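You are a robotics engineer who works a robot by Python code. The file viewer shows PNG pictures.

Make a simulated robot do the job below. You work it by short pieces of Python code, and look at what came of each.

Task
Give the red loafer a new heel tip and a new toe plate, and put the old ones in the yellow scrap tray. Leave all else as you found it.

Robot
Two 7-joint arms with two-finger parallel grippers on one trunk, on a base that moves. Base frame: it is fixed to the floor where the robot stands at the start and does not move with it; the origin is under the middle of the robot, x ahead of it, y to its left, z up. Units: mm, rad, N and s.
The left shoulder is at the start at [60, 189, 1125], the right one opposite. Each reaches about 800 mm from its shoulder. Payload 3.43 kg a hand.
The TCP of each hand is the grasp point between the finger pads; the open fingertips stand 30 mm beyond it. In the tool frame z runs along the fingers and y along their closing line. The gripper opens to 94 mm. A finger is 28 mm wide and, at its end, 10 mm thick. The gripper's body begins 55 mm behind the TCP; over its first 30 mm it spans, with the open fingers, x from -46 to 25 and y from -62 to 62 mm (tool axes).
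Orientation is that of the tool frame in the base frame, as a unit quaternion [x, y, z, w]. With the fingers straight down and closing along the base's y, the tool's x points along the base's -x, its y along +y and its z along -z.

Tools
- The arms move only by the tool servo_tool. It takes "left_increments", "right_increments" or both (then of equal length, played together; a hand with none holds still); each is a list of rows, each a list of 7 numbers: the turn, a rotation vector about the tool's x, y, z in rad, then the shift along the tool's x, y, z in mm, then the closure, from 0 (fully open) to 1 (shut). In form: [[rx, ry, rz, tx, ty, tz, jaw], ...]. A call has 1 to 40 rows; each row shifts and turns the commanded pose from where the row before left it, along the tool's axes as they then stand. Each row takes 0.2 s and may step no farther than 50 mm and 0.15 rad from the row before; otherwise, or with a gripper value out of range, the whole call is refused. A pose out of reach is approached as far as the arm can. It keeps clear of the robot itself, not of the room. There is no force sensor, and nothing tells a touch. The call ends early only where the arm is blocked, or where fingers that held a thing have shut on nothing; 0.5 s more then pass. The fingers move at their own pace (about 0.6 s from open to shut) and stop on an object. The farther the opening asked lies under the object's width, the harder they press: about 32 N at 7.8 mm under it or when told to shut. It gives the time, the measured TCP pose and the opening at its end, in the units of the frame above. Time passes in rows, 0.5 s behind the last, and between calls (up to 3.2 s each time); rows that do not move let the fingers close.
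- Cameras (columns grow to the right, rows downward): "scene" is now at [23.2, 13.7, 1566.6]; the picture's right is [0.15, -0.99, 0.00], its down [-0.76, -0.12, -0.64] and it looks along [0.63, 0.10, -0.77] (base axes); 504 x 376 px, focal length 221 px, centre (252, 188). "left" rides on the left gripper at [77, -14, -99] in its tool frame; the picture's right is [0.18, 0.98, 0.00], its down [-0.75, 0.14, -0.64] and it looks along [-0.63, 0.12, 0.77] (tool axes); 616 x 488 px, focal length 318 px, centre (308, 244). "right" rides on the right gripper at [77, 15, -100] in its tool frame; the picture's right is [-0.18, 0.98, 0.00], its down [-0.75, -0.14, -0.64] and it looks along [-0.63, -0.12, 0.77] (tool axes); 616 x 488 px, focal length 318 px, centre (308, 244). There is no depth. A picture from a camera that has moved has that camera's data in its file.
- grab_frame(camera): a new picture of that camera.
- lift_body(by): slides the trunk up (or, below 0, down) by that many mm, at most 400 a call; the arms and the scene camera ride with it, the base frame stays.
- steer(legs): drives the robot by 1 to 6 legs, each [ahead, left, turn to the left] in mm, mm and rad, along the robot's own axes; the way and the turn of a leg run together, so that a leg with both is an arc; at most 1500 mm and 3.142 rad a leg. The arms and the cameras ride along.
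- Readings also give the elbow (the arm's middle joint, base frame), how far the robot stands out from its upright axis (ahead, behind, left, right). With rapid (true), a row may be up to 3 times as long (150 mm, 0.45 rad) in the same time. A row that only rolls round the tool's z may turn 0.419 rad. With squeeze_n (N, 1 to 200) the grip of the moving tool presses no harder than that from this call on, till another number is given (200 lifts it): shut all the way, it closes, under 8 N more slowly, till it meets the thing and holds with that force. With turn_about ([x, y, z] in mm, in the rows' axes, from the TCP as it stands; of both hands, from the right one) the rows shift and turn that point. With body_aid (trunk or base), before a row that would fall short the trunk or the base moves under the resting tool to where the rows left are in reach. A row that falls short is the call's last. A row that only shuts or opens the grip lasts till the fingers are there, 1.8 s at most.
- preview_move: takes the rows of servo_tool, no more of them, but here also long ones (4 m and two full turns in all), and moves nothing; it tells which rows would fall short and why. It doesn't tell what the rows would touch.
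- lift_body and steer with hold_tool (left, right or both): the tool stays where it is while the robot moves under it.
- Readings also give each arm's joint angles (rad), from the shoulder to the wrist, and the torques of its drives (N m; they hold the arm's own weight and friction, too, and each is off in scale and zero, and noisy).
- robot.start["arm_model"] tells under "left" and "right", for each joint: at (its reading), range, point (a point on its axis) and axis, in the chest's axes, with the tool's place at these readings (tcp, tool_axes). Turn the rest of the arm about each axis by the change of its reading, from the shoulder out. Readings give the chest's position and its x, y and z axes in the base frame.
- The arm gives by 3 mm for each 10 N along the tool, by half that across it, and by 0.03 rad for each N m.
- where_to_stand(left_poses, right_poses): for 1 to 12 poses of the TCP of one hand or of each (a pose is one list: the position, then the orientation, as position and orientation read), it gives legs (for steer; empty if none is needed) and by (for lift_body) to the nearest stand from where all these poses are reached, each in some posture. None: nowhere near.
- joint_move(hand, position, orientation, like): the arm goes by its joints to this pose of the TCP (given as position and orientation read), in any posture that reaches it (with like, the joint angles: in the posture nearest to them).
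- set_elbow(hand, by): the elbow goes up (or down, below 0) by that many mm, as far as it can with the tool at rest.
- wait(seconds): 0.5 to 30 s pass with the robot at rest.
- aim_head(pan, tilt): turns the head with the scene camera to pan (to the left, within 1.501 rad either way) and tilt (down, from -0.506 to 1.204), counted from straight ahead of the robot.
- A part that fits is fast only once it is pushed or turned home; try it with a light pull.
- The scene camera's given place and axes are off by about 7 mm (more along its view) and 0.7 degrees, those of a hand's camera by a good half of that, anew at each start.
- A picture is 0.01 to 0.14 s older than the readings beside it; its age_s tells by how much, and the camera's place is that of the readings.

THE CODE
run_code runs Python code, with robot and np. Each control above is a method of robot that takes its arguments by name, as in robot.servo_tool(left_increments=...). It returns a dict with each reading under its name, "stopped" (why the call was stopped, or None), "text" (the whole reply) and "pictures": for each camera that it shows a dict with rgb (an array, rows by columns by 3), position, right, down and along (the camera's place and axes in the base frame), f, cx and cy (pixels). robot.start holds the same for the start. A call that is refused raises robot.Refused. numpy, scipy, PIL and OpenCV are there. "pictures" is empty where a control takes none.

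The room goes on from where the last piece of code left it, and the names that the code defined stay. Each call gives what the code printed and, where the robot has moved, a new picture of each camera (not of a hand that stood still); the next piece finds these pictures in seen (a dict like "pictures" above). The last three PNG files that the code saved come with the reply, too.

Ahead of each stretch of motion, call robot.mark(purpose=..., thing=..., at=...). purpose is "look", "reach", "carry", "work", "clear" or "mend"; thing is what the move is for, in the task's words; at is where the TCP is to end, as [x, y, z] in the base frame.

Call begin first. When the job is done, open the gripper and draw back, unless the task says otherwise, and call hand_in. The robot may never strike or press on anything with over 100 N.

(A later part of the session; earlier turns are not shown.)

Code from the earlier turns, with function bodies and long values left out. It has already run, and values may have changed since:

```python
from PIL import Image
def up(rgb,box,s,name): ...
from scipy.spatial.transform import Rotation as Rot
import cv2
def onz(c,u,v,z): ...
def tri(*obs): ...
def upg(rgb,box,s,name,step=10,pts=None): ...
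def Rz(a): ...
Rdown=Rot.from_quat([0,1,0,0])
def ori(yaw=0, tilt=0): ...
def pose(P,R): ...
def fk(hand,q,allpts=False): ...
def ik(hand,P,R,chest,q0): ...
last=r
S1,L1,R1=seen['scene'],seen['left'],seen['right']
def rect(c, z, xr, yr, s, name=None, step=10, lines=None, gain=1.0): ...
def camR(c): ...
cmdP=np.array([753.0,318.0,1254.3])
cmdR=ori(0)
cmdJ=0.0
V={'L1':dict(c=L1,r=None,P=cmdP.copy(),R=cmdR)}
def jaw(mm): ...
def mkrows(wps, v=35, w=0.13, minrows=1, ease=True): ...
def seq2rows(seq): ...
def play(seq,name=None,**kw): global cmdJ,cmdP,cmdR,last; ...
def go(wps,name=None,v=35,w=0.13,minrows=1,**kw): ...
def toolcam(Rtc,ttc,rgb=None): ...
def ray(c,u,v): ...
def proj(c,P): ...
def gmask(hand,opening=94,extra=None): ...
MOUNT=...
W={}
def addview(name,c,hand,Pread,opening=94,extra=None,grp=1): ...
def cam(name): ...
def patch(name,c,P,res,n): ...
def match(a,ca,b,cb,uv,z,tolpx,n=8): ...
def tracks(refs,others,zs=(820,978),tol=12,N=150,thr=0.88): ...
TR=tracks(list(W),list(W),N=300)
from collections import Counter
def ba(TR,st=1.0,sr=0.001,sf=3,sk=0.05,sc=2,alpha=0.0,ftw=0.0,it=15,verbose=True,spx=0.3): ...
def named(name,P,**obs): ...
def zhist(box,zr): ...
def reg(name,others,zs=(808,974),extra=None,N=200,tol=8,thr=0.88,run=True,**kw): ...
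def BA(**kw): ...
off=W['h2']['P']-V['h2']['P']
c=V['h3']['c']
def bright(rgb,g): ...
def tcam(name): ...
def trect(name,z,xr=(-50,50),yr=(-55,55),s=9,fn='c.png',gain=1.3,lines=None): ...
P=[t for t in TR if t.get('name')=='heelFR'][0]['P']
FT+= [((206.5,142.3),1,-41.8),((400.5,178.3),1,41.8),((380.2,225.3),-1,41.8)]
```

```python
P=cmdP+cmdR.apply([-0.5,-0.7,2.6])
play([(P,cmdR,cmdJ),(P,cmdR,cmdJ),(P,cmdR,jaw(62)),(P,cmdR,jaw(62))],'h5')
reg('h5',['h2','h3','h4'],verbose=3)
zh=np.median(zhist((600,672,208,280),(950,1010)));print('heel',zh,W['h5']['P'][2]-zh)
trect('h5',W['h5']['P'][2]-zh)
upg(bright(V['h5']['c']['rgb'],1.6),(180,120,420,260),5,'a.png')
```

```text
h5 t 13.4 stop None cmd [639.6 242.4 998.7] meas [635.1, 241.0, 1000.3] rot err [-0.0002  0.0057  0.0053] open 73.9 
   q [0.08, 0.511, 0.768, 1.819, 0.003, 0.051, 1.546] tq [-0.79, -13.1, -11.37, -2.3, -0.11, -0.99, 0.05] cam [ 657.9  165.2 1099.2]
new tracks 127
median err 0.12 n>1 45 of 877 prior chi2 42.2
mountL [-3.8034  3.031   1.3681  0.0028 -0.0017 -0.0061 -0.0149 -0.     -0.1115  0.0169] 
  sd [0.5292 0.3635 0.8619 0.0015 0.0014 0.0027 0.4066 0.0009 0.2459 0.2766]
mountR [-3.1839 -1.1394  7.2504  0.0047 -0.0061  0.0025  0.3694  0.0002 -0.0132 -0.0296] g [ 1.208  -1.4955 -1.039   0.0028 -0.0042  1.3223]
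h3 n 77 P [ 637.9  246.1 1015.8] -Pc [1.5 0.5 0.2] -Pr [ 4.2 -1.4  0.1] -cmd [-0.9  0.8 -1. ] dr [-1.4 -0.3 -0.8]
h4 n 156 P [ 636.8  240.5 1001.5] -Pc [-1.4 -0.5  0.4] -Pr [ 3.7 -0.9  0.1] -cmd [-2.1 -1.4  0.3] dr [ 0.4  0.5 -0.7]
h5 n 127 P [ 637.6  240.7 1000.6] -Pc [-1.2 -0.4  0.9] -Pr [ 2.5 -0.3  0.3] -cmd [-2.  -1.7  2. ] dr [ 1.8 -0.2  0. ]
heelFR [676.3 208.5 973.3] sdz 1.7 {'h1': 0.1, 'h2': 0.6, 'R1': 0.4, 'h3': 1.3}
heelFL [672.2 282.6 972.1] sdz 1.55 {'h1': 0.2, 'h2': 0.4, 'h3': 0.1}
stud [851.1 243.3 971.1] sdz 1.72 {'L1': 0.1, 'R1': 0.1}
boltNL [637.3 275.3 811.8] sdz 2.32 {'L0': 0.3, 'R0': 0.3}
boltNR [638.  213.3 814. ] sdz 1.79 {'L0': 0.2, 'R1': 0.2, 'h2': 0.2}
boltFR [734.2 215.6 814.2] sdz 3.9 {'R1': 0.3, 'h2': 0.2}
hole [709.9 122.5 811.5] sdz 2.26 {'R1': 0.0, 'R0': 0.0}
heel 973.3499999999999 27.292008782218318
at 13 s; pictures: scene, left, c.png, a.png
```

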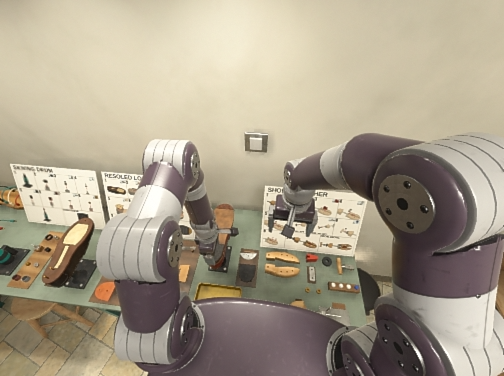

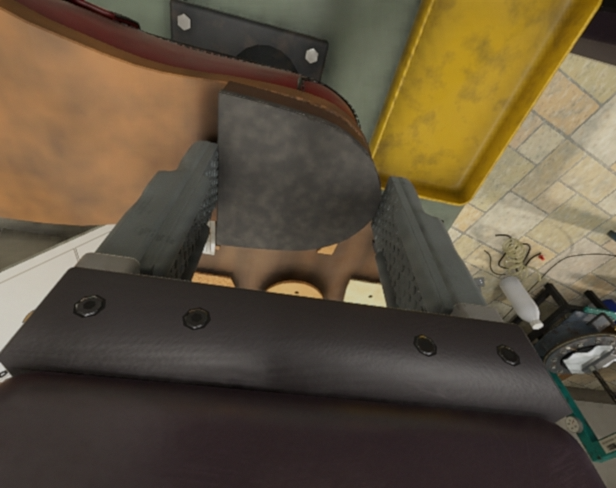

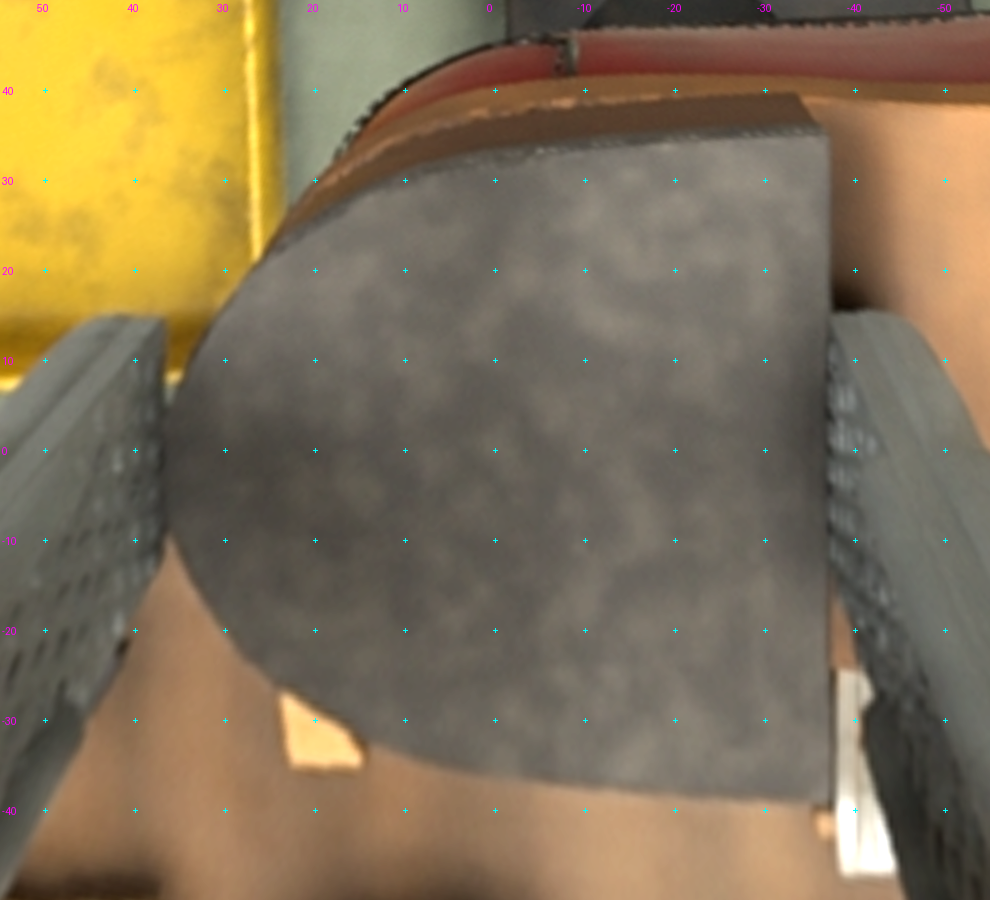

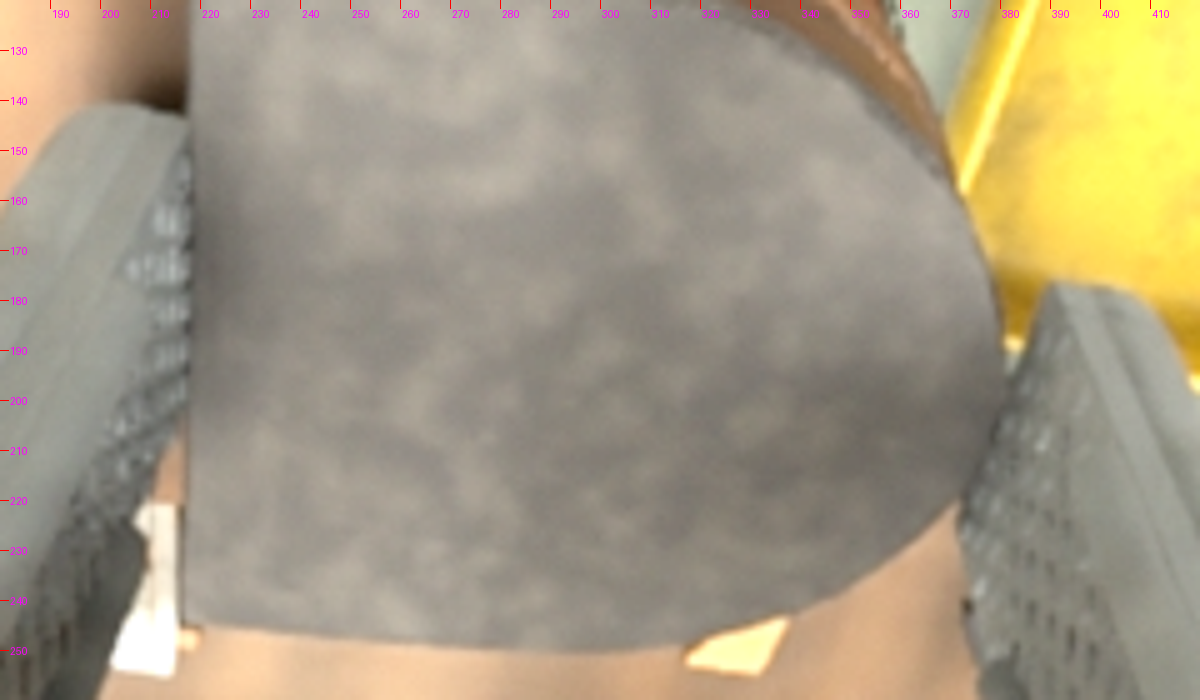

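```python
robot.mark(purpose="work",thing="old heel tip",at=[637,241,1028])
go([(cmdP+[0,0,z],None,None) for z in (2,4,7,10,14,19,24,30)],'h6')
trect('h6',27.3)
```

```text
h6 t 15.3 stop stopped in row 8 (left hand): the held thing left the tool; the commanded pose is now the measured one cmd [ 639.6  242.4 1028.7] meas [636.1, 241.8, 1024.0] rot err [-0.0001  0.0028  0.0025] open 61.5 
   q [0.077, 0.433, 0.742, 1.871, 0.0, 0.098, 1.55] tq [-0.18, -11.19, -10.2, -1.43, -0.03, -0.01, 0.04] cam [ 659.1  165.  1124.6]
at 15 s; pictures: scene, left, c.png
```

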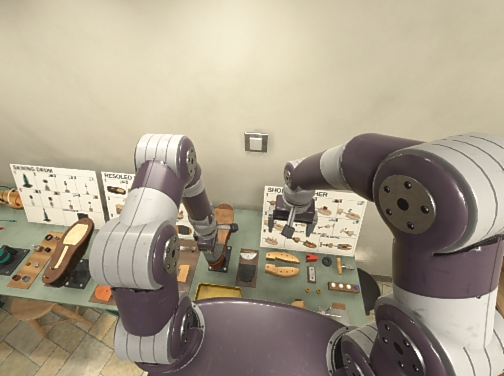

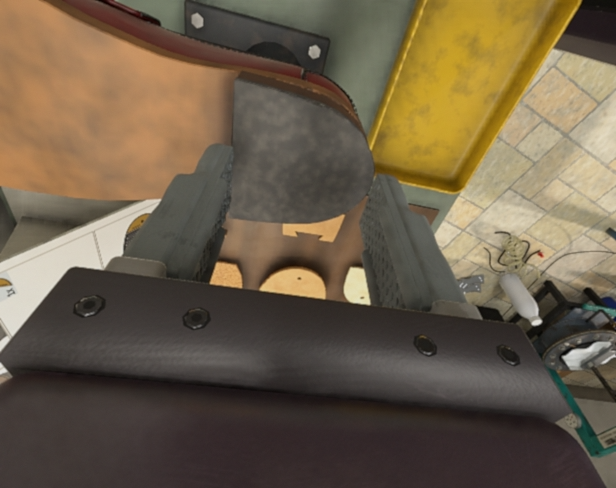

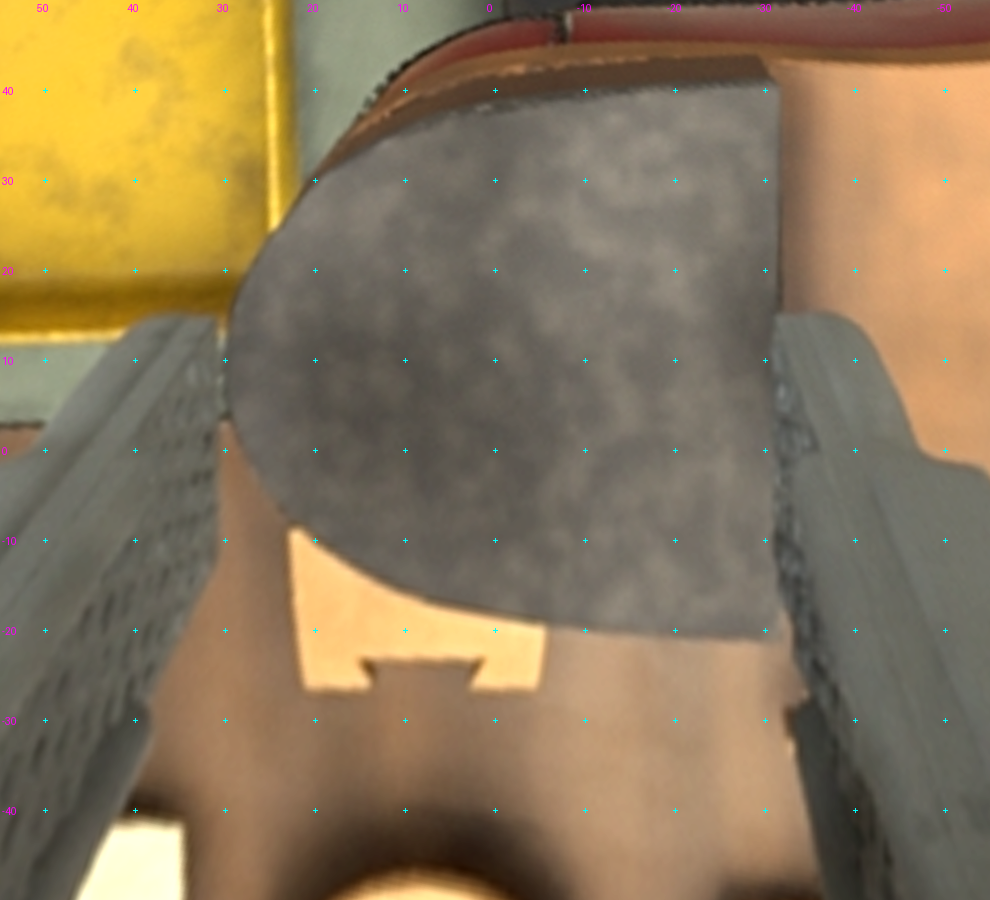

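```python
reg('h6',['h2','h3','h4','h5'],verbose=2)
for n,f in (('h3','a.png'),('h6','b.png')): rect(cam(n),973.3,(590,690),(195,295),8,f,gain=1.4)
im=Image.fromarray(L1['rgb']).crop((335,50,616,280)).rotate(180); im.resize((im.width*5,im.height*5),Image.LANCZOS).save('c.png')
print([ (t['P'].round(1),round(t['e']['h6'],2)) for t in TR if 'h6' in t['obs'] and t['P'][2]>965 and t['P'][0]<672][:20])
```

```text
new tracks 119
median err 0.143 n>1 61 of 1166 prior chi2 73.7
mountL [-3.6092  3.0913  1.2103  0.0035 -0.0025 -0.0062 -0.1324  0.0001 -0.072   0.0226] 
  sd [0.518  0.3478 0.8401 0.0015 0.0014 0.0025 0.403  0.0009 0.245  0.2763]
mountR [-3.7566 -0.5874  7.189   0.004  -0.0074  0.001   0.3263  0.0003 -0.0336 -0.0294] g [ 3.355  -2.0412 -0.651   0.0031  0.0156  1.468 ]
h5 n 147 P [ 638.2  241.  1000.9] -Pc [-0.6 -0.1  1.1] -Pr [ 3.1 -0.   0.6] -cmd [-1.4 -1.4  2.2] dr [1.9 1.4 0.7]
h6 n 119 P [ 639.4  240.7 1023.3] -Pc [-1.2 -0.4 -1.9] -Pr [ 3.3 -1.1 -0.7] -cmd [-0.2 -1.7 -5.4] dr [ 0.4 -1.9 -3.3]
heelFR [676.3 208.4 975.4] sdz 1.61 {'h1': 0.1, 'h2': 0.4, 'R1': 0.2, 'h3': 1.9}
heelFL [672.3 281.8 974.5] sdz 1.48 {'h1': 0.1, 'h2': 0.6, 'h3': 0.2}
stud [850.  243.  973.6] sdz 1.69 {'L1': 0.1, 'R1': 0.1}
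boltNL [637.8 274.6 815. ] sdz 2.29 {'L0': 0.3, 'R0': 0.3}
boltNR [638.4 213.1 817.3] sdz 1.76 {'L0': 0.2, 'R1': 0.2, 'h2': 0.2}
boltFR [734.  215.5 817.2] sdz 3.82 {'R1': 0.3, 'h2': 0.2}
hole [710.  122.8 814.9] sdz 2.22 {'R1': 0.0, 'R0': 0.0}
[(array([ 619.2,  174. , 1000.3]), np.float64(2.06)), (array([616.7, 182.1, 986.9]), np.float64(8.18)), (array([614.7, 217.6, 975.9]), np.float64(0.37)), (array([616.3, 212.7, 973.3]), np.float64(0.69))]
at 15 s; pictures: a.png, b.png, c.png
```

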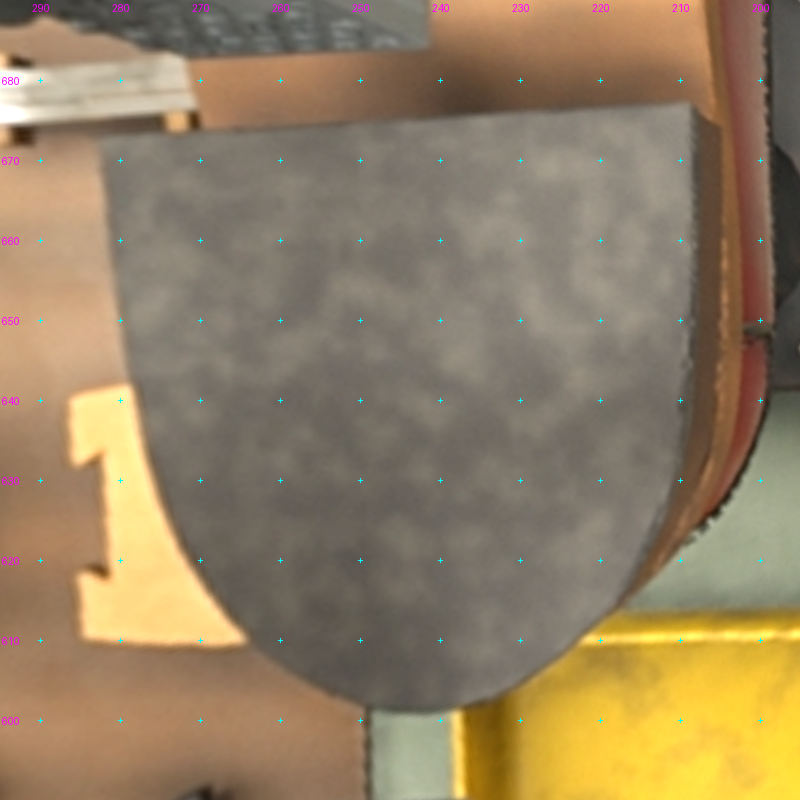

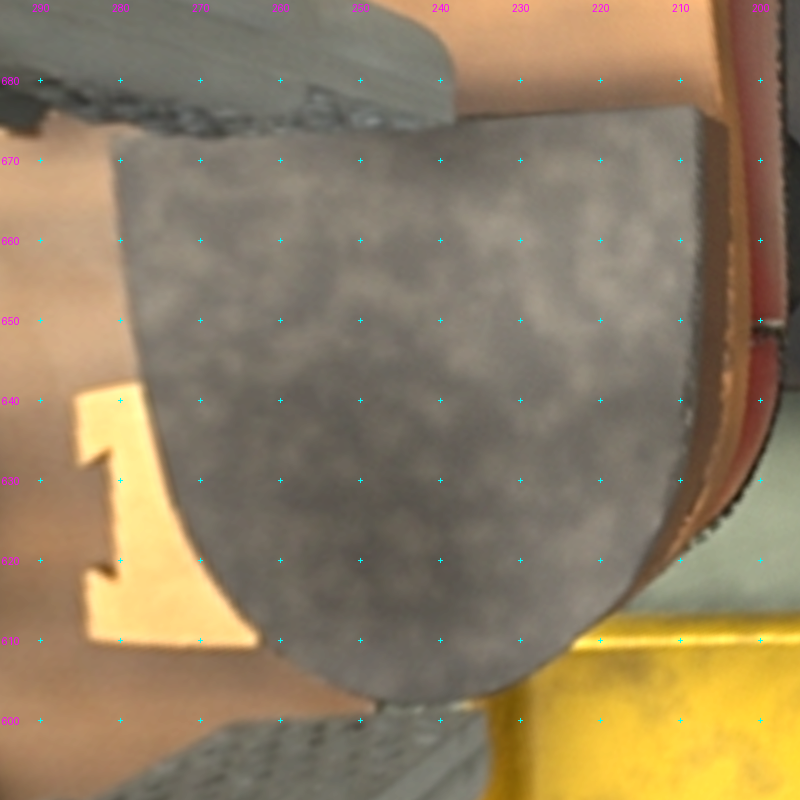

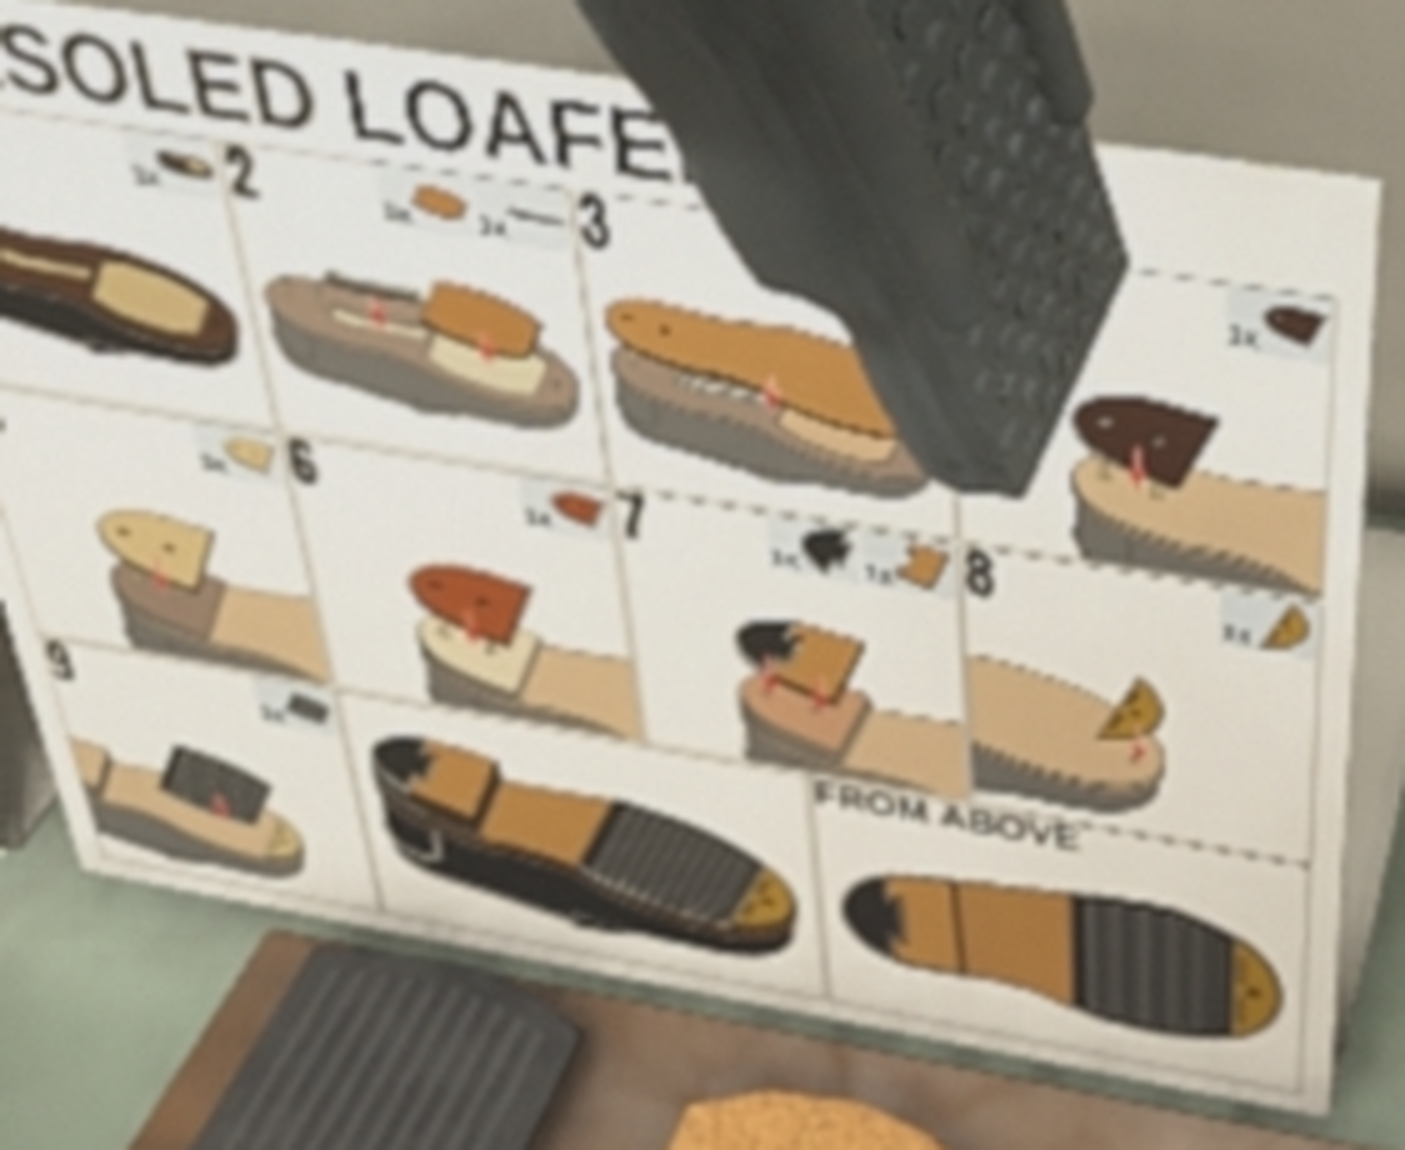

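```python
def clean(maxe=0.7,minang=3.0):
    global TR
    out=[]
    for t in TR:
        if 'name' in t: out.append(t);continue
        for k in [k for k,e in t.get('e',{}).items() if e>maxe]: t['obs'].pop(k,None); t['e'].pop(k)
        if len(t['obs'])<2: continue
        D=np.array([ (t['P']-cam(k)['position']) for k in t['obs']]);D/=np.linalg.norm(D,axis=1)[:,None]
        if np.degrees(np.arccos(np.clip((D@D.T).min(),-1,1)))<minang: continue
        z=t['P'][2]
        if not(795<z<840 or 950<z<980): continue
        out.append(t)
    print('kept',len(out),'of',len(TR)); TR[:]=out
BIAS=np.array([3.2,-0.7,0.1])
for k,w in W.items():
    if w['hand']=='left' and w['grp']==1 and not w.get('b'): w['Pr']=w['Pr']+BIAS; w['b']=1
def reg(name,others,zs=(808,974),extra=None,N=200,tol=6,thr=0.88,run=True,**kw):
    v=V[name]; addview(name,v['c'],'left',np.array(v['r']['left_position'])+BIAS,v['r']['left_opening'],extra); W[name]['b']=1
    new=tracks([name],others,zs=zs,tol=tol,N=N,thr=thr); TR.extend(new); print('new tracks',len(new))
    if run: BA(verbose=False);clean();BA(**kw)
import inspect
def BA(**kw):
    a=dict(alpha=0.6,st=0.6,sf=0.5,sk=0.001,sc=0.3,ftw=1.0,it=10);a.update(kw);ba(TR,**a)
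# dense texture tracks on heel top
def gridtracks(ref,others,pts,thr=0.8,tol=4,n=8):
    out=[];C={k:cam(k) for k in [ref]+others}
    for P in pts:
        uv=proj(C[ref],P);o={ref:uv}
        if not(0<uv[0]<616 and 0<uv[1]<488): continue
        for b in others:
            m=match(ref,C[ref],b,C[b],uv,P[2],tol,n)
            if m and m[0]>thr:o[b]=m[1]
        if len(o)>1: out.append(dict(obs=o,P=np.array(P,float)))
    print('grid',len(out),Counter(k for t in out for k in t['obs']));return out
TR[:]=[t for t in TR if 'name' in t or not(t['P'][0]<690 and t['P'][2]>850)]
TR.extend(gridtracks('h3',['h1','h2','h4','h5','h6','R1'],[(x,y,974) for x in range(612,668,6) for y in range(217,275,6) if (x>630 or abs(y-243)<(x-602)*0.95)]))
BA(verbose=False);clean();BA(verbose=False);clean();BA()
zh=np.median(zhist((600,672,208,280),(950,1010)));print('heel',zh,W['h5']['P'][2]-zh)
upg(bright(V['h6']['c']['rgb'],1.6),(200,130,400,240),6,'a.png')
```

```text
grid 83 Counter({'h3': 83, 'h2': 70, 'h4': 67, 'h5': 64, 'h6': 58, 'h1': 46, 'R1': 16})
kept 247 of 481
kept 245 of 247
median err 0.146 n>1 0 of 824 prior chi2 56.6
mountL [-4.2362  2.9564  1.8733  0.0025 -0.0011 -0.0075 -0.054   0.0001 -0.0646  0.0318] 
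  sd [0.4555 0.3445 0.7483 0.0014 0.0013 0.0027 0.4032 0.0009 0.2471 0.2742]
mountR [-3.0519 -2.2655  8.4528  0.0018 -0.0063  0.0022  0.4245 -0.0001  0.0106 -0.0207] g [ 1.1781 -0.8899 -0.5599  0.0021 -0.0797  0.9825]
L0 n 68 P [ 462.8  289.  1052.8] -Pc [ 0.3  0.2 -1.2] -Pr [1.4 0.1 0.2] -cmd  dr [-0.7 -0.7  2.6]
R0 n 16 P [ 348.7  -43.1 1027.7] -Pc [ 1.3  0.1 -0.8] -Pr [ 0.5 -0.5 -1.1] -cmd  dr [-0.   0.6  2.1]
L1 n 36 P [ 754.1  317.5 1254.3] -Pc [-0.3  0.4  0.6] -Pr [ 0.  -0.6 -0.1] -cmd [ 1.1 -0.5  0. ] dr [0.6 0.4 0.6]
R1 n 39 P [ 638.3  -13.7 1227.6] -Pc [ 0.6  0.5 -0.3] -Pr [ 0.4 -0.3  0.4] -cmd  dr [-0.  -0.8 -0. ]
h1 n 145 P [ 664.8  260.4 1170.3] -Pc [ 0.3 -0.5 -0.3] -Pr [-0.6  0.3 -0.3] -cmd [-0.2 -1.6  0.3] dr [-0.4  0.3 -1.1]
h2 n 176 P [ 620.3  237.7 1086.6] -Pc [0.2 0.4 0. ] -Pr [0.7 1.2 0. ] -cmd [-1.7 -2.3  1.6] dr [0.8 0.7 1.1]
h3 n 120 P [ 637.7  246.  1016.2] -Pc [1.3 0.4 0.5] -Pr [ 0.8 -0.8  0.4] -cmd [-1.1  0.7 -0.6] dr [-0.5 -0.8 -0.9]
h4 n 90 P [ 637.1  240.7 1001.5] -Pc [-1.1 -0.3  0.4] -Pr [0.8 0.  0. ] -cmd [-1.8 -1.1  0.2] dr [-0.1  2.7  0.5]
h5 n 73 P [637.7 241.2 999.7] -Pc [-1.   0.2 -0. ] -Pr [-0.6  0.9 -0.7] -cmd [-1.9 -1.1  1.1] dr [-0.  -0.7 -0.2]
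h6 n 61 P [ 638.8  240.2 1024.6] -Pc [-1.7 -0.8 -0.6] -Pr [-0.5 -0.9  0.5] -cmd [-0.8 -2.1 -4.1] dr [ 0.2 -1.8 -0.3]
heelFR [676.4 208.8 972.1] sdz 1.45 {'h1': 0.1, 'h2': 0.5, 'R1': 0.4, 'h3': 0.8}
heelFL [672.  282.8 972. ] sdz 1.46 {'h1': 0.3, 'h2': 0.3, 'h3': 0.0}
stud [851.4 243.8 969.9] sdz 1.58 {'L1': 0.1, 'R1': 0.1}
boltNL [636.4 275.5 812.9] sdz 2.07 {'L0': 0.1, 'R0': 0.1}
boltNR [637.8 213.6 813.7] sdz 1.66 {'L0': 0.1, 'R1': 0.2, 'h2': 0.2}
boltFR [733.9 215.8 814.1] sdz 3.64 {'R1': 0.3, 'h2': 0.2}
hole [709.5 122.8 812.1] sdz 2.17 {'R1': 0.1, 'R0': 0.1}
heel 972.3499999999999 27.394702385633195
at 15 s; pictures: a.png
```

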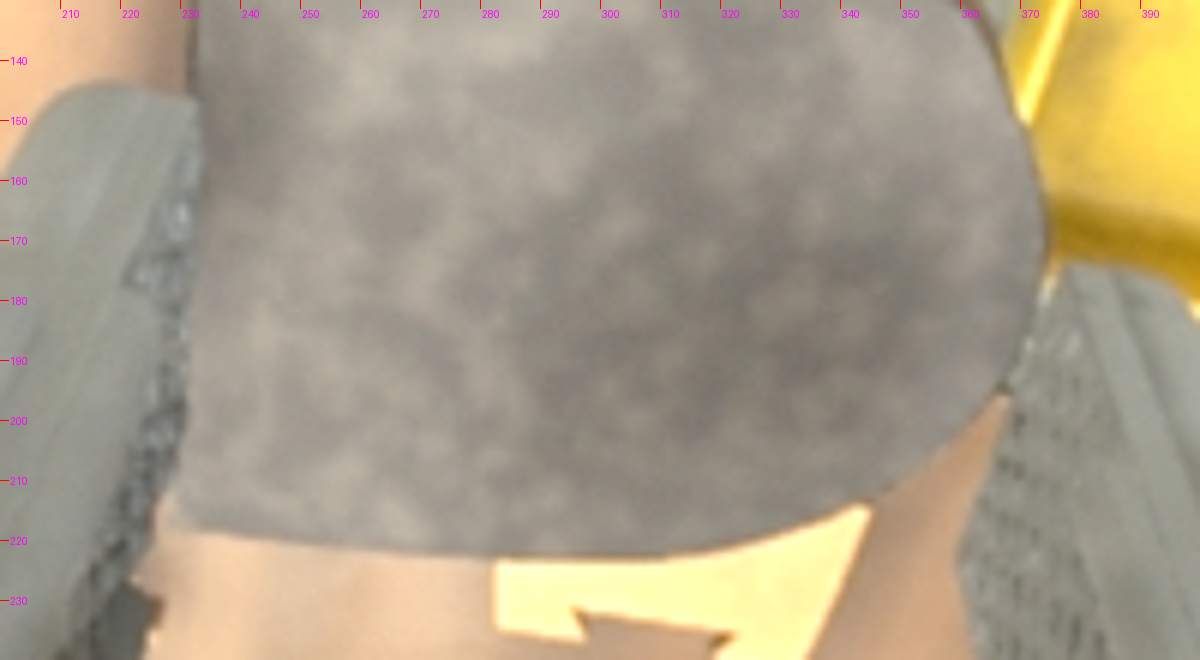

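```python
cmdP=W['h6']['P'].copy(); cmdR=W['h6']['R']
print((cmdR*Rdown.inv()).as_euler('zyx',degrees=True))
def wrench(r,r0):
    q=np.array(r['left_joint angles']);P,A=fk('left',q);J=np.zeros((6,7))
    for i in range(7):
        d=np.zeros(7);d[i]=1e-4;P2,A2=fk('left',q+d);J[:3,i]=(P2-P)/1e-4/1000;J[3:,i]=Rot.from_matrix(A2@A.T).as_rotvec()/1e-4
    dt=np.array(r['left_joint torques'])-np.array(r0['left_joint torques']);w=np.array([1,1,1,1,3,3,3.])
    return np.linalg.lstsq((J[:3]*w).T,dt*w,rcond=None)[0].round(1)
robot.mark(purpose="mend",thing="old heel tip",at=[637.5,242.5,997])
go([((638.3,241,1016),ori(93.3),jaw(82)),((637.8,242,1008),None,jaw(82)),((637.5,242.5,1001),None,jaw(82)),((637.5,242.5,997),None,jaw(82)),((637.5,242.5,997),None,jaw(82))],'h7')
def loc(name,refs,extra=None,tol=5,thr=0.85,sel=None,verbose=1,run=True):
    v=V[name]; addview(name,v['c'],'left',np.array(v['r']['left_position'])+BIAS,v['r']['left_opening'],extra); W[name]['b']=1
    C={k:cam(k) for k in W};n=0
    for t in TR:
        if 'name' in t or t.get('gone') or (sel and not sel(t['P'])): continue
        ks=[k for k in t['obs'] if k!=name and (refs is None or k in refs)]
        if not ks: continue
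        a=min(ks,key=lambda k:np.linalg.norm(C[k]['position']-C[name]['position']))
        m=match(a,C[a],name,C[name],t['obs'][a],t['P'][2],tol)
        if m and m[0]>thr: t['obs'][name]=m[1];n+=1
    print('matched',n)
    if run:
        BA(verbose=False,it=8);clean();BA(verbose=False,it=8)
        w=W[name];print(name,'P',w['P'].round(2),'-Pc',(w['P']-w['Pc']).round(1),'-Pr',(w['P']-w['Pr']).round(1),'-cmd',(w['P']-v['P']).round(1),'ypr',(w['R']*Rdown.inv()).as_euler('zyx',degrees=True).round(2))
loc('h7',None)
zh=np.median(zhist((600,672,208,280),(950,1010)));print('heel',zh,W['h7']['P'][2]-zh)
trect('h7',W['h7']['P'][2]-zh)
```

```text
[93.34938229 -0.0836018   0.01072185]
h7 t 16.5 stop None cmd [637.5 242.5 997. ] meas [635.2, 241.4, 996.5] rot err [-0.0015  0.0042 -0.001 ] open 81.7 
   q [0.086, 0.518, 0.773, 1.813, 0.007, 0.04, 1.536] tq [-0.34, -12.7, -9.7, -0.74, -0.04, -0.25, 0.02] cam [ 657.1  167.7 1096.2]
matched 92
kept 244 of 245
h7 P [637.58 242.37 996.57] -Pc [-0.9 -1.4 -0.3] -Pr [-0.8  1.7 -0. ] -cmd [ 0.1 -0.1 -0.4] ypr [93.32 -0.04 -0.  ]
heel 972.0 24.570491694968382
at 17 s; pictures: scene, left, c.png
```

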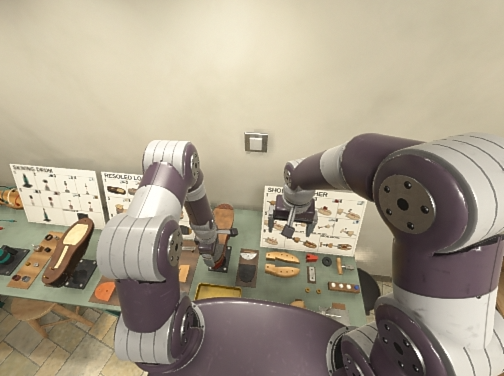

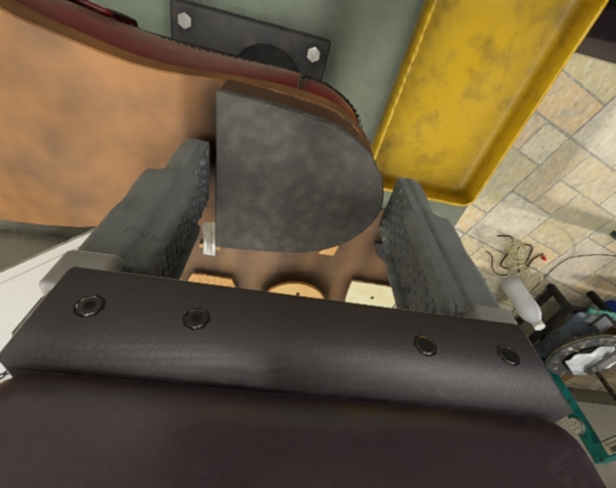

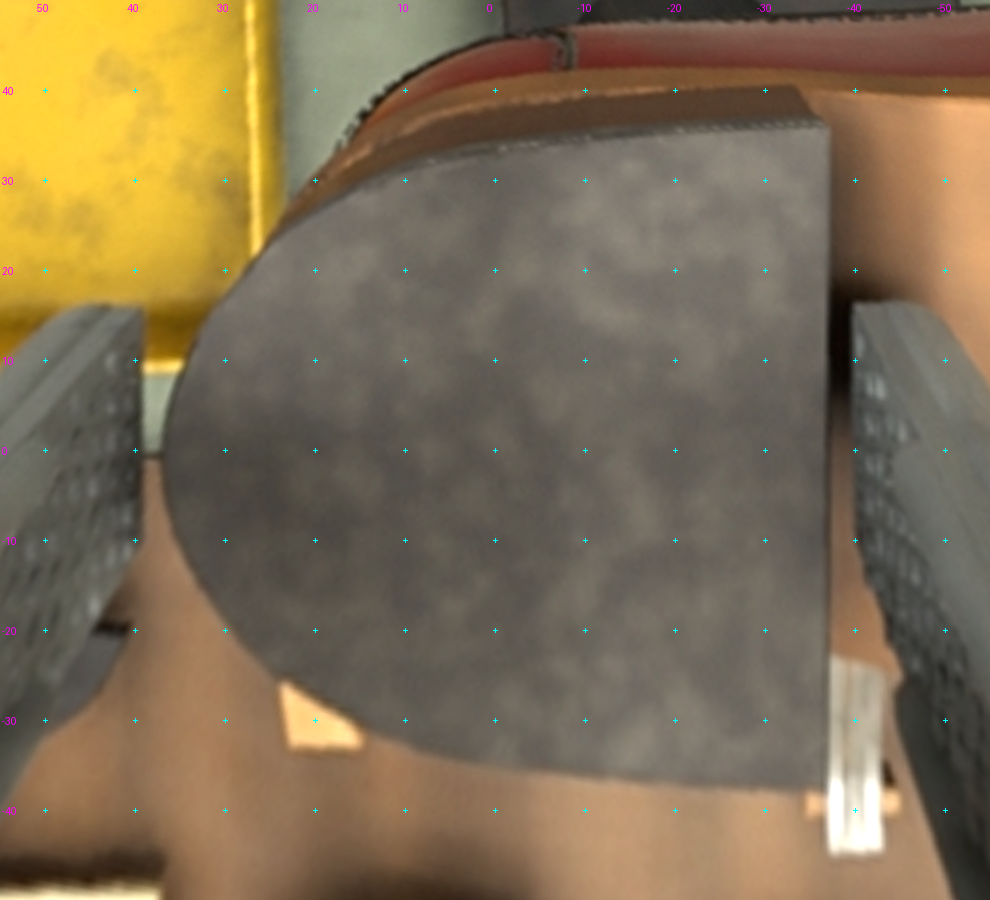

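```python
robot.mark(purpose="work",thing="old heel tip",at=[637.5,242.5,1020])
r0=play([(cmdP,cmdR,jaw(58)),(cmdP,cmdR,jaw(58))],'h8')
r=go([(cmdP+[0,0,z],None,None) for z in (3,6,8)],'h9');print(wrench(r,r0))
trect('h8',24.6,fn='a.png');trect('h9',24.6,fn='b.png')
```

```text
h8 t 17.3 stop None cmd [637.5 242.5 997. ] meas [634.9, 240.9, 996.5] rot err [-0.0016  0.007   0.0032] open 73.6 
   q [0.084, 0.518, 0.771, 1.813, 0.005, 0.042, 1.539] tq [-0.47, -12.44, -10.33, -0.93, 0.01, -0.41, -0.05] cam [ 657.2  167.6 1094.7]
h9 t 18.2 stop None cmd [ 637.5  242.5 1005. ] meas [636.5, 243.6, 1002.4] rot err [-0.0037  0.031  -0.0024] open 73.7 
   q [0.086, 0.511, 0.754, 1.813, 0.002, 0.091, 1.539] tq [-0.68, -14.29, -12.4, -1.53, -0.09, -0.6, 0.17] cam [ 659.6  168.  1102.4]
[ 1.1 -0.4  6. ]
at 18 s; pictures: scene, left, a.png, b.png
```

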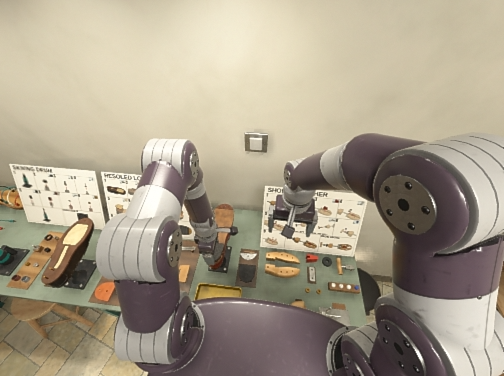

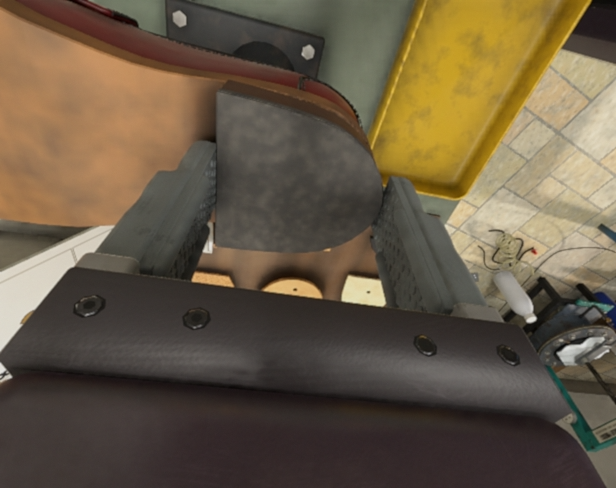

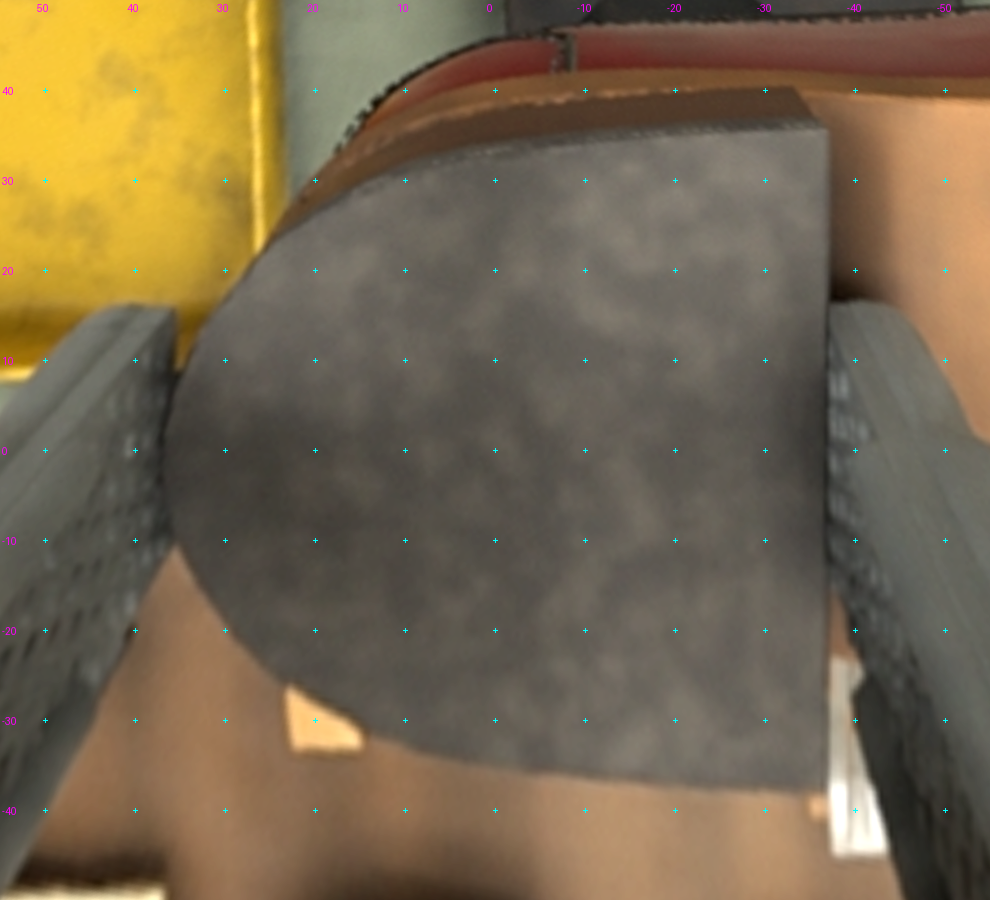

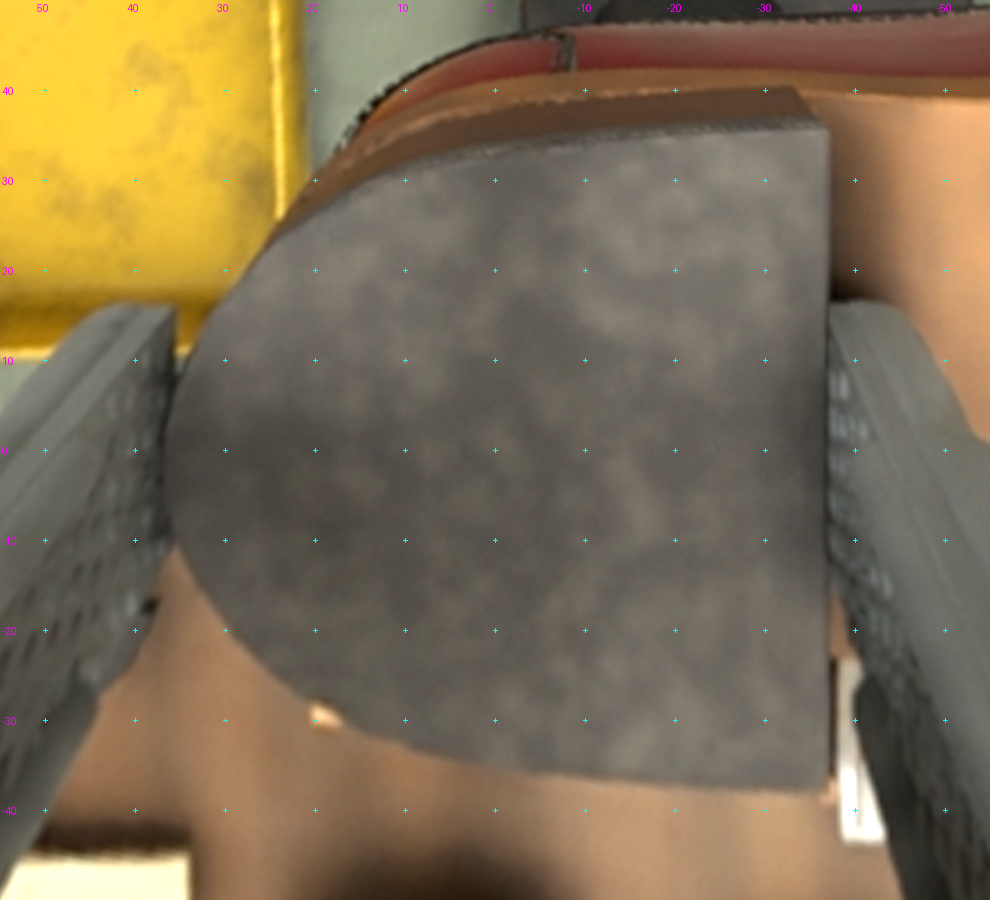

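```python
robot.mark(purpose="mend",thing="red loafer",at=[637.5,242.5,996.5])
r=go([((637.5,242.5,z),None,None) for z in (1001.5,998.5,996.5,996.5)],'h10');print(wrench(r,r0))
T2=[]
for x in range(690,835,10):
    for y in range(220,275,12):
        best=None
        for z in (954,960,966,972):
            o={'h1':proj(cam('h1'),(x,y,z))};sc=0
            for b in ['h2','h3','L1','R1']:
                m=match('h1',cam('h1'),b,cam(b),o['h1'],z,3,9)
                if m and m[0]>0.8: o[b]=m[1];sc+=m[0]
            if len(o)>2 and(best is None or sc>best[0]):best=(sc,o)
        if best: T2.append(tri(*[(cam(k),*v) for k,v in best[1].items()]))
print(T2)
def sweep(a,b,x,y,zs,hw=(8,20)):
    xs=np.arange(-hw[0],hw[0]+.1,1.);ys=np.arange(-hw[1],hw[1]+.1,1.);X,Y=np.meshgrid(x+xs,y+ys,indexing='ij');out=[]
    for z in zs:
        Q=np.stack([X,Y,np.full_like(X,z)],-1);I=[]
        for k in(a,b):
            uv=(proj(cam(k),Q)-.5).astype(np.float32);g=cv2.remap(W[k]['g'],uv[...,0],uv[...,1],cv2.INTER_CUBIC)
            g=cv2.GaussianBlur(g,(0,0),1)-cv2.GaussianBlur(g,(0,0),4);g-=g.mean();I.append(g/np.linalg.norm(g))
        out.append((I[0]*I[1]).sum())
    i=int(np.argmax(out));return round(float(zs[i]),1),round(float(out[i]),2)
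for x in range(690,850,12): print(x,sweep('h2','R1',x,245,np.arange(940,985,.25)),sweep('h1','R1',x,243,np.arange(940,985,.25)),sweep('L1','R1',x,245,np.arange(940,985,.25)) if x>730 else '')
print('R poster bottom',onz(cam('R1'),380,124,808),'top',tri((cam('R1'),421,312),(cam('L1'),58,206)))
print('L poster bottom',onz(cam('L1'),350,57,808),'top',[onz(cam('L1'),340,245,z).round(0) for z in (1040,1060,1080,1100)])
```

```text
h10 t 19.1 stop None cmd [637.5 242.5 996.5] meas [636.6, 242.6, 997.1] rot err [-0.0001  0.0028  0.0004] open 73.7 
   q [0.086, 0.52, 0.77, 1.808, 0.009, 0.044, 1.534] tq [-0.09, -11.76, -9.68, -0.87, 0.04, -0.4, 0.01] cam [ 657.9  167.  1096.1]
[-0.1  1.3 -2.5]
[(array([698.3, 219.5, 961.4]), [0.2, 0.6, 0.8]), (array([708.5, 231.5, 958.6]), [0.2, 0.2, 0.4, 0.4]), (array([711.2, 244.8, 961.6]), [0.2, 0.3, 0.1]), (array([709.9, 255.5, 961.5]), [0.4, 0.4, 0.5]), (array([720.9, 232.5, 962. ]), [0.4, 0.1, 0.1, 0.2]), (array([721.1, 244.9, 962.3]), [0.4, 1.0, 0.7, 1.2, 0.5]), (array([719.3, 255.4, 960.8]), [0.6, 1.2, 0.9, 0.7, 0.8]), (array([718.4, 266.7, 962.8]), [0.9, 0.5, 0.5]), (array([730.1, 220. , 966.1]), [0.1, 0.3, 0.3, 0.1, 0.1]), (array([729.8, 231.8, 966.8]), [0.1, 0.4, 0.3, 0.3, 0.4]), (array([727.8, 242.9, 965.6]), [0.3, 0.2, 0.2, 0.2, 0.4]), (array([731.8, 256.6, 966.7]), [0.4, 0.3, 0.2]), (array([729.8, 267.6, 966.7]), [0.2, 0.2, 0.1]), (array([738.8, 219.7, 967.9]), [0.5, 0.1, 0.7, 0.4, 0.5]), (array([739. , 231.5, 967.9]), [0.4, 0.2, 0.4, 0.3, 0.4]), (array([739.2, 243.5, 968.7]), [0.3, 1.0, 0.2, 0.7, 0.8]), (array([739.3, 255.1, 968. ]), [0.5, 0.4, 0.2, 0.3, 0.5]), (array([739.3, 267.4, 968. ]), [0.2, 0.2, 0.1, 0.4, 0.3]), (array([748.9, 219.6, 968.5]), [0.2, 0.3, 0.3, 0.3, 0.5]), (array([751.7, 232.1, 968.4]), [0.3, 0.3, 0.1, 0.3, 0.2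]), (array([748.5, 243.6, 968.5]), [0.4, 0.3, 0.6, 0.2, 0.5]), (array([751.5, 256. , 968.8]), [0.6, 0.4, 0.2, 0.7, 0.3]), (array([748.7, 267.4, 968.6]), [0.2, 0.2, 0.1, 0.5, 0.0]), (array([761.7, 220. , 968.3]), [0.2, 0.5, 0.3, 0.5]), (array([761.4, 232.3, 968.5]), [0.3, 0.3, 0.1, 0.1]), (array([758.6, 243.5, 968.5]), [0.3, 0.4, 0.2, 0.1, 0.3]), (array([761.6, 256.5, 968.5]), [0.2, 0.4, 0.3, 0.3, 0.5]), (array([762. , 268.7, 968.1]), [0.2, 0.4, 0.6, 0.5, 0.8]), (array([768.8, 219.5, 968.5]), [0.3, 0.4, 0.3, 0.5]), (array([768.6, 255.4, 968.6]), [0.2, 0.4, 0.2, 0.2]), (array([768.8, 267.6, 968. ]), [0.2, 0.1, 1.2, 0.5, 0.7]), (array([779.1, 267.4, 968.3]), [0.3, 0.5, 0.6, 0.3])]
690 (958.0, 0.95) (956.0, 0.95) 
702 (958.5, 0.92) (958.0, 0.85) 
714 (960.8, 0.97) (961.0, 0.92) 
726 (963.0, 0.96) (964.0, 0.95) 
738 (967.5, 0.95) (967.2, 0.96) (968.0, 0.95)
750 (967.8, 0.94) (968.0, 0.95) (968.8, 0.97)
762 (969.5, 0.94) (968.0, 0.94) (968.8, 0.96)
774 (967.8, 0.96) (964.8, 0.74) (968.5, 0.97)
786 (967.0, 0.91) (975.8, 0.18) (968.8, 0.95)
798 (958.8, 0.66) (970.8, 0.18) (968.5, 0.97)
810 (950.8, 0.18) (958.5, 0.17) (968.5, 0.98)
code26:22: RuntimeWarning: invalid value encountered in divide
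  g=cv2.GaussianBlur(g,(0,0),1)-cv2.GaussianBlur(g,(0,0),4);g-=g.mean();I.append(g/np.linalg.norm(g))
822 (971.0, nan) (984.5, 0.17) (968.5, 0.97)
834 (953.2, nan) (981.2, 0.24) (970.2, 0.95)
846 (940.0, nan) (965.2, 0.22) (969.0, 0.83)
R poster bottom [764.64574586  76.04771153 808.        ] top (array([ 917.3,   78.3, 1063. ]), [0.6, 0.6])
L poster bottom [758.17382307 384.24076127 808.        ] top [array([ 931.,  396., 1040.]), array([ 915.,  391., 1060.]), array([ 899.,  385., 1080.]), array([ 883.,  379., 1100.])]
at 19 s; pictures: scene, left
```

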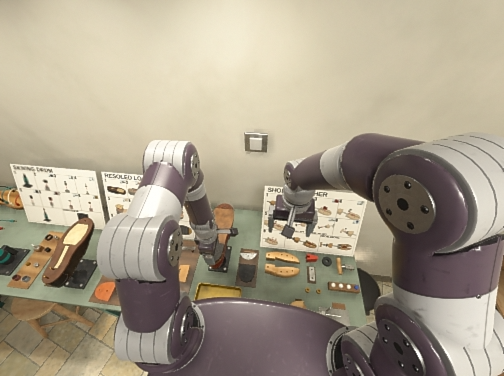

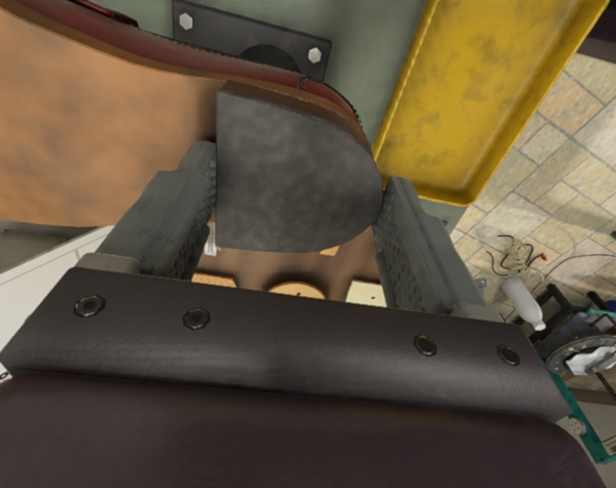

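```python
rP=np.array([638.0,-13.8,1227.4]); rR=ori(0); rJ=0.0
from scipy.interpolate import CubicSpline, PchipInterpolator
def spline(keys,ns):
    # keys: (x,y,z,yaw,tilt,jaw); ns rows between keys
    K=np.array(keys,float);t=np.r_[0,np.cumsum(ns)];f=PchipInterpolator(t,K)
    return [(k[:3],ori(k[3],k[4]),float(np.clip(k[5],0,1))) for k in f(np.arange(1,t[-1]+1))]
def rows_from(P,R,seq):
    rows=[]
    for P2,R2,J in seq:
        rows.append([*map(float,(R.inv()*R2).as_rotvec()),*map(float,R.inv().apply(P2-P)),float(J)]);P,R=P2,R2
    a=np.array(rows);print('rows',len(rows),'max step',np.linalg.norm(a[:,3:6],axis=1).max().round(1),np.linalg.norm(a[:,:3],axis=1).max().round(3))
    return rows
CH=np.array(last['chest position'])
seqR=spline([(*rP,0,0,0),(705,60,1110,55,38,0.6),(735,140,1035,95,63,1),(724,222,1008,95,63,1)],[9,7,4])
q=np.array(last['right_joint angles'])
for P,R,J in seqR:
    q,e=ik('right',P,R,CH,q);print(P.round(0),q,e,(P-205*R.apply([0,0,1])).round(0))
print(robot.preview_move(right_increments=rows_from(rP,rR,seqR))['text'])
```

```text
[ 647.   -7. 1213.] [-0.49  0.17  0.27  2.04 -0.05  0.59  0.43] 0.0 [ 631.   -9. 1418.]
[ 656.   -0. 1199.] [-0.51  0.18  0.31  2.06 -0.1   0.45  0.38] 0.0 [ 624.   -7. 1402.]
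[ 664.    7. 1186.] [-0.51  0.19  0.34  2.07 -0.14  0.31  0.32] 0.0 [ 619.   -8. 1385.]
[ 672.   15. 1172.] [-0.51  0.22  0.37  2.08 -0.14  0.16  0.21] 0.0 [ 615.  -11. 1368.]
[ 680.   24. 1159.] [-0.5   0.09  0.66  1.93  0.19  0.09 -0.22] 0.0 [ 614.  -16. 1349.]
[ 687.   32. 1146.] [-0.48 -0.2   1.19  1.57  0.51  0.15 -0.66] 0.0 [ 615.  -22. 1331.]
[ 693.   41. 1134.] [-0.45 -0.31  1.47  1.36  0.86  0.2  -1.11] 0.0 [ 618.  -29. 1311.]
[ 699.   51. 1122.] [-0.42 -0.31  1.59  1.24  1.25  0.25 -1.6 ] 0.0 [ 624.  -36. 1292.]
[ 705.   60. 1110.] [-0.39 -0.27  1.66  1.13  1.47  0.34 -1.93] 0.0 [ 633.  -43. 1272.]
[ 711.   70. 1098.] [-0.35 -0.15  1.66  1.05  1.6   0.46 -2.19] 0.0 [ 645.  -51. 1250.]
[ 716.   80. 1086.] [-0.31 -0.01  1.66  0.93  1.61  0.61 -2.32] 0.0 [ 663.  -60. 1227.]
[ 722.   90. 1075.] [-0.27  0.17  1.61  0.8   1.56  0.75 -2.4 ] 0.0 [ 685.  -66. 1202.]
[ 727.  101. 1064.] [-0.25  0.37  1.53  0.68  1.51  0.89 -2.45] 0.0 [ 708.  -68. 1179.]
[ 731.  113. 1053.] [-0.26  0.65  1.08  0.99  1.57  0.96 -2.65] 7.1 [ 730.  -64. 1157.]
[ 734.  126. 1044.] [-0.29  0.77  0.93  1.04  1.57  0.96 -2.67] 23.3 [ 745.  -55. 1140.]
[ 735.  140. 1035.] [-0.33  0.81  0.93  0.97  1.57  0.96 -2.65] 27.0 [ 751.  -42. 1128.]
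[ 734.  157. 1027.] [-0.36  0.83  1.03  0.8   1.57  0.96 -2.59] 22.6 [ 750.  -25. 1120.]
[ 732.  177. 1020.] [-0.4   0.86  1.1   0.64  1.57  0.96 -2.53] 16.9 [ 748.   -5. 1113.]
[ 729.  199. 1014.] [-0.44  0.91  1.15  0.49  1.57  0.96 -2.47] 10.2 [ 745.   17. 1107.]
[ 724.  222. 1008.] [-0.48  0.98  1.15  0.36  1.57  0.96 -2.4 ] 2.7 [ 740.   40. 1101.]
rows 20 max step 24.5 0.156
right hand would fall short: row 14, 15, 16, 17, 18, 19, 20 (row 14: joint 6 at its end (1 is at the shoulder); short by 4.0 mm and 0.035 rad; another posture of the arm reaches the last pose; with body_aid the robot looks for a place from which the rows are in reach)
at 19 s; pictures: scene
```

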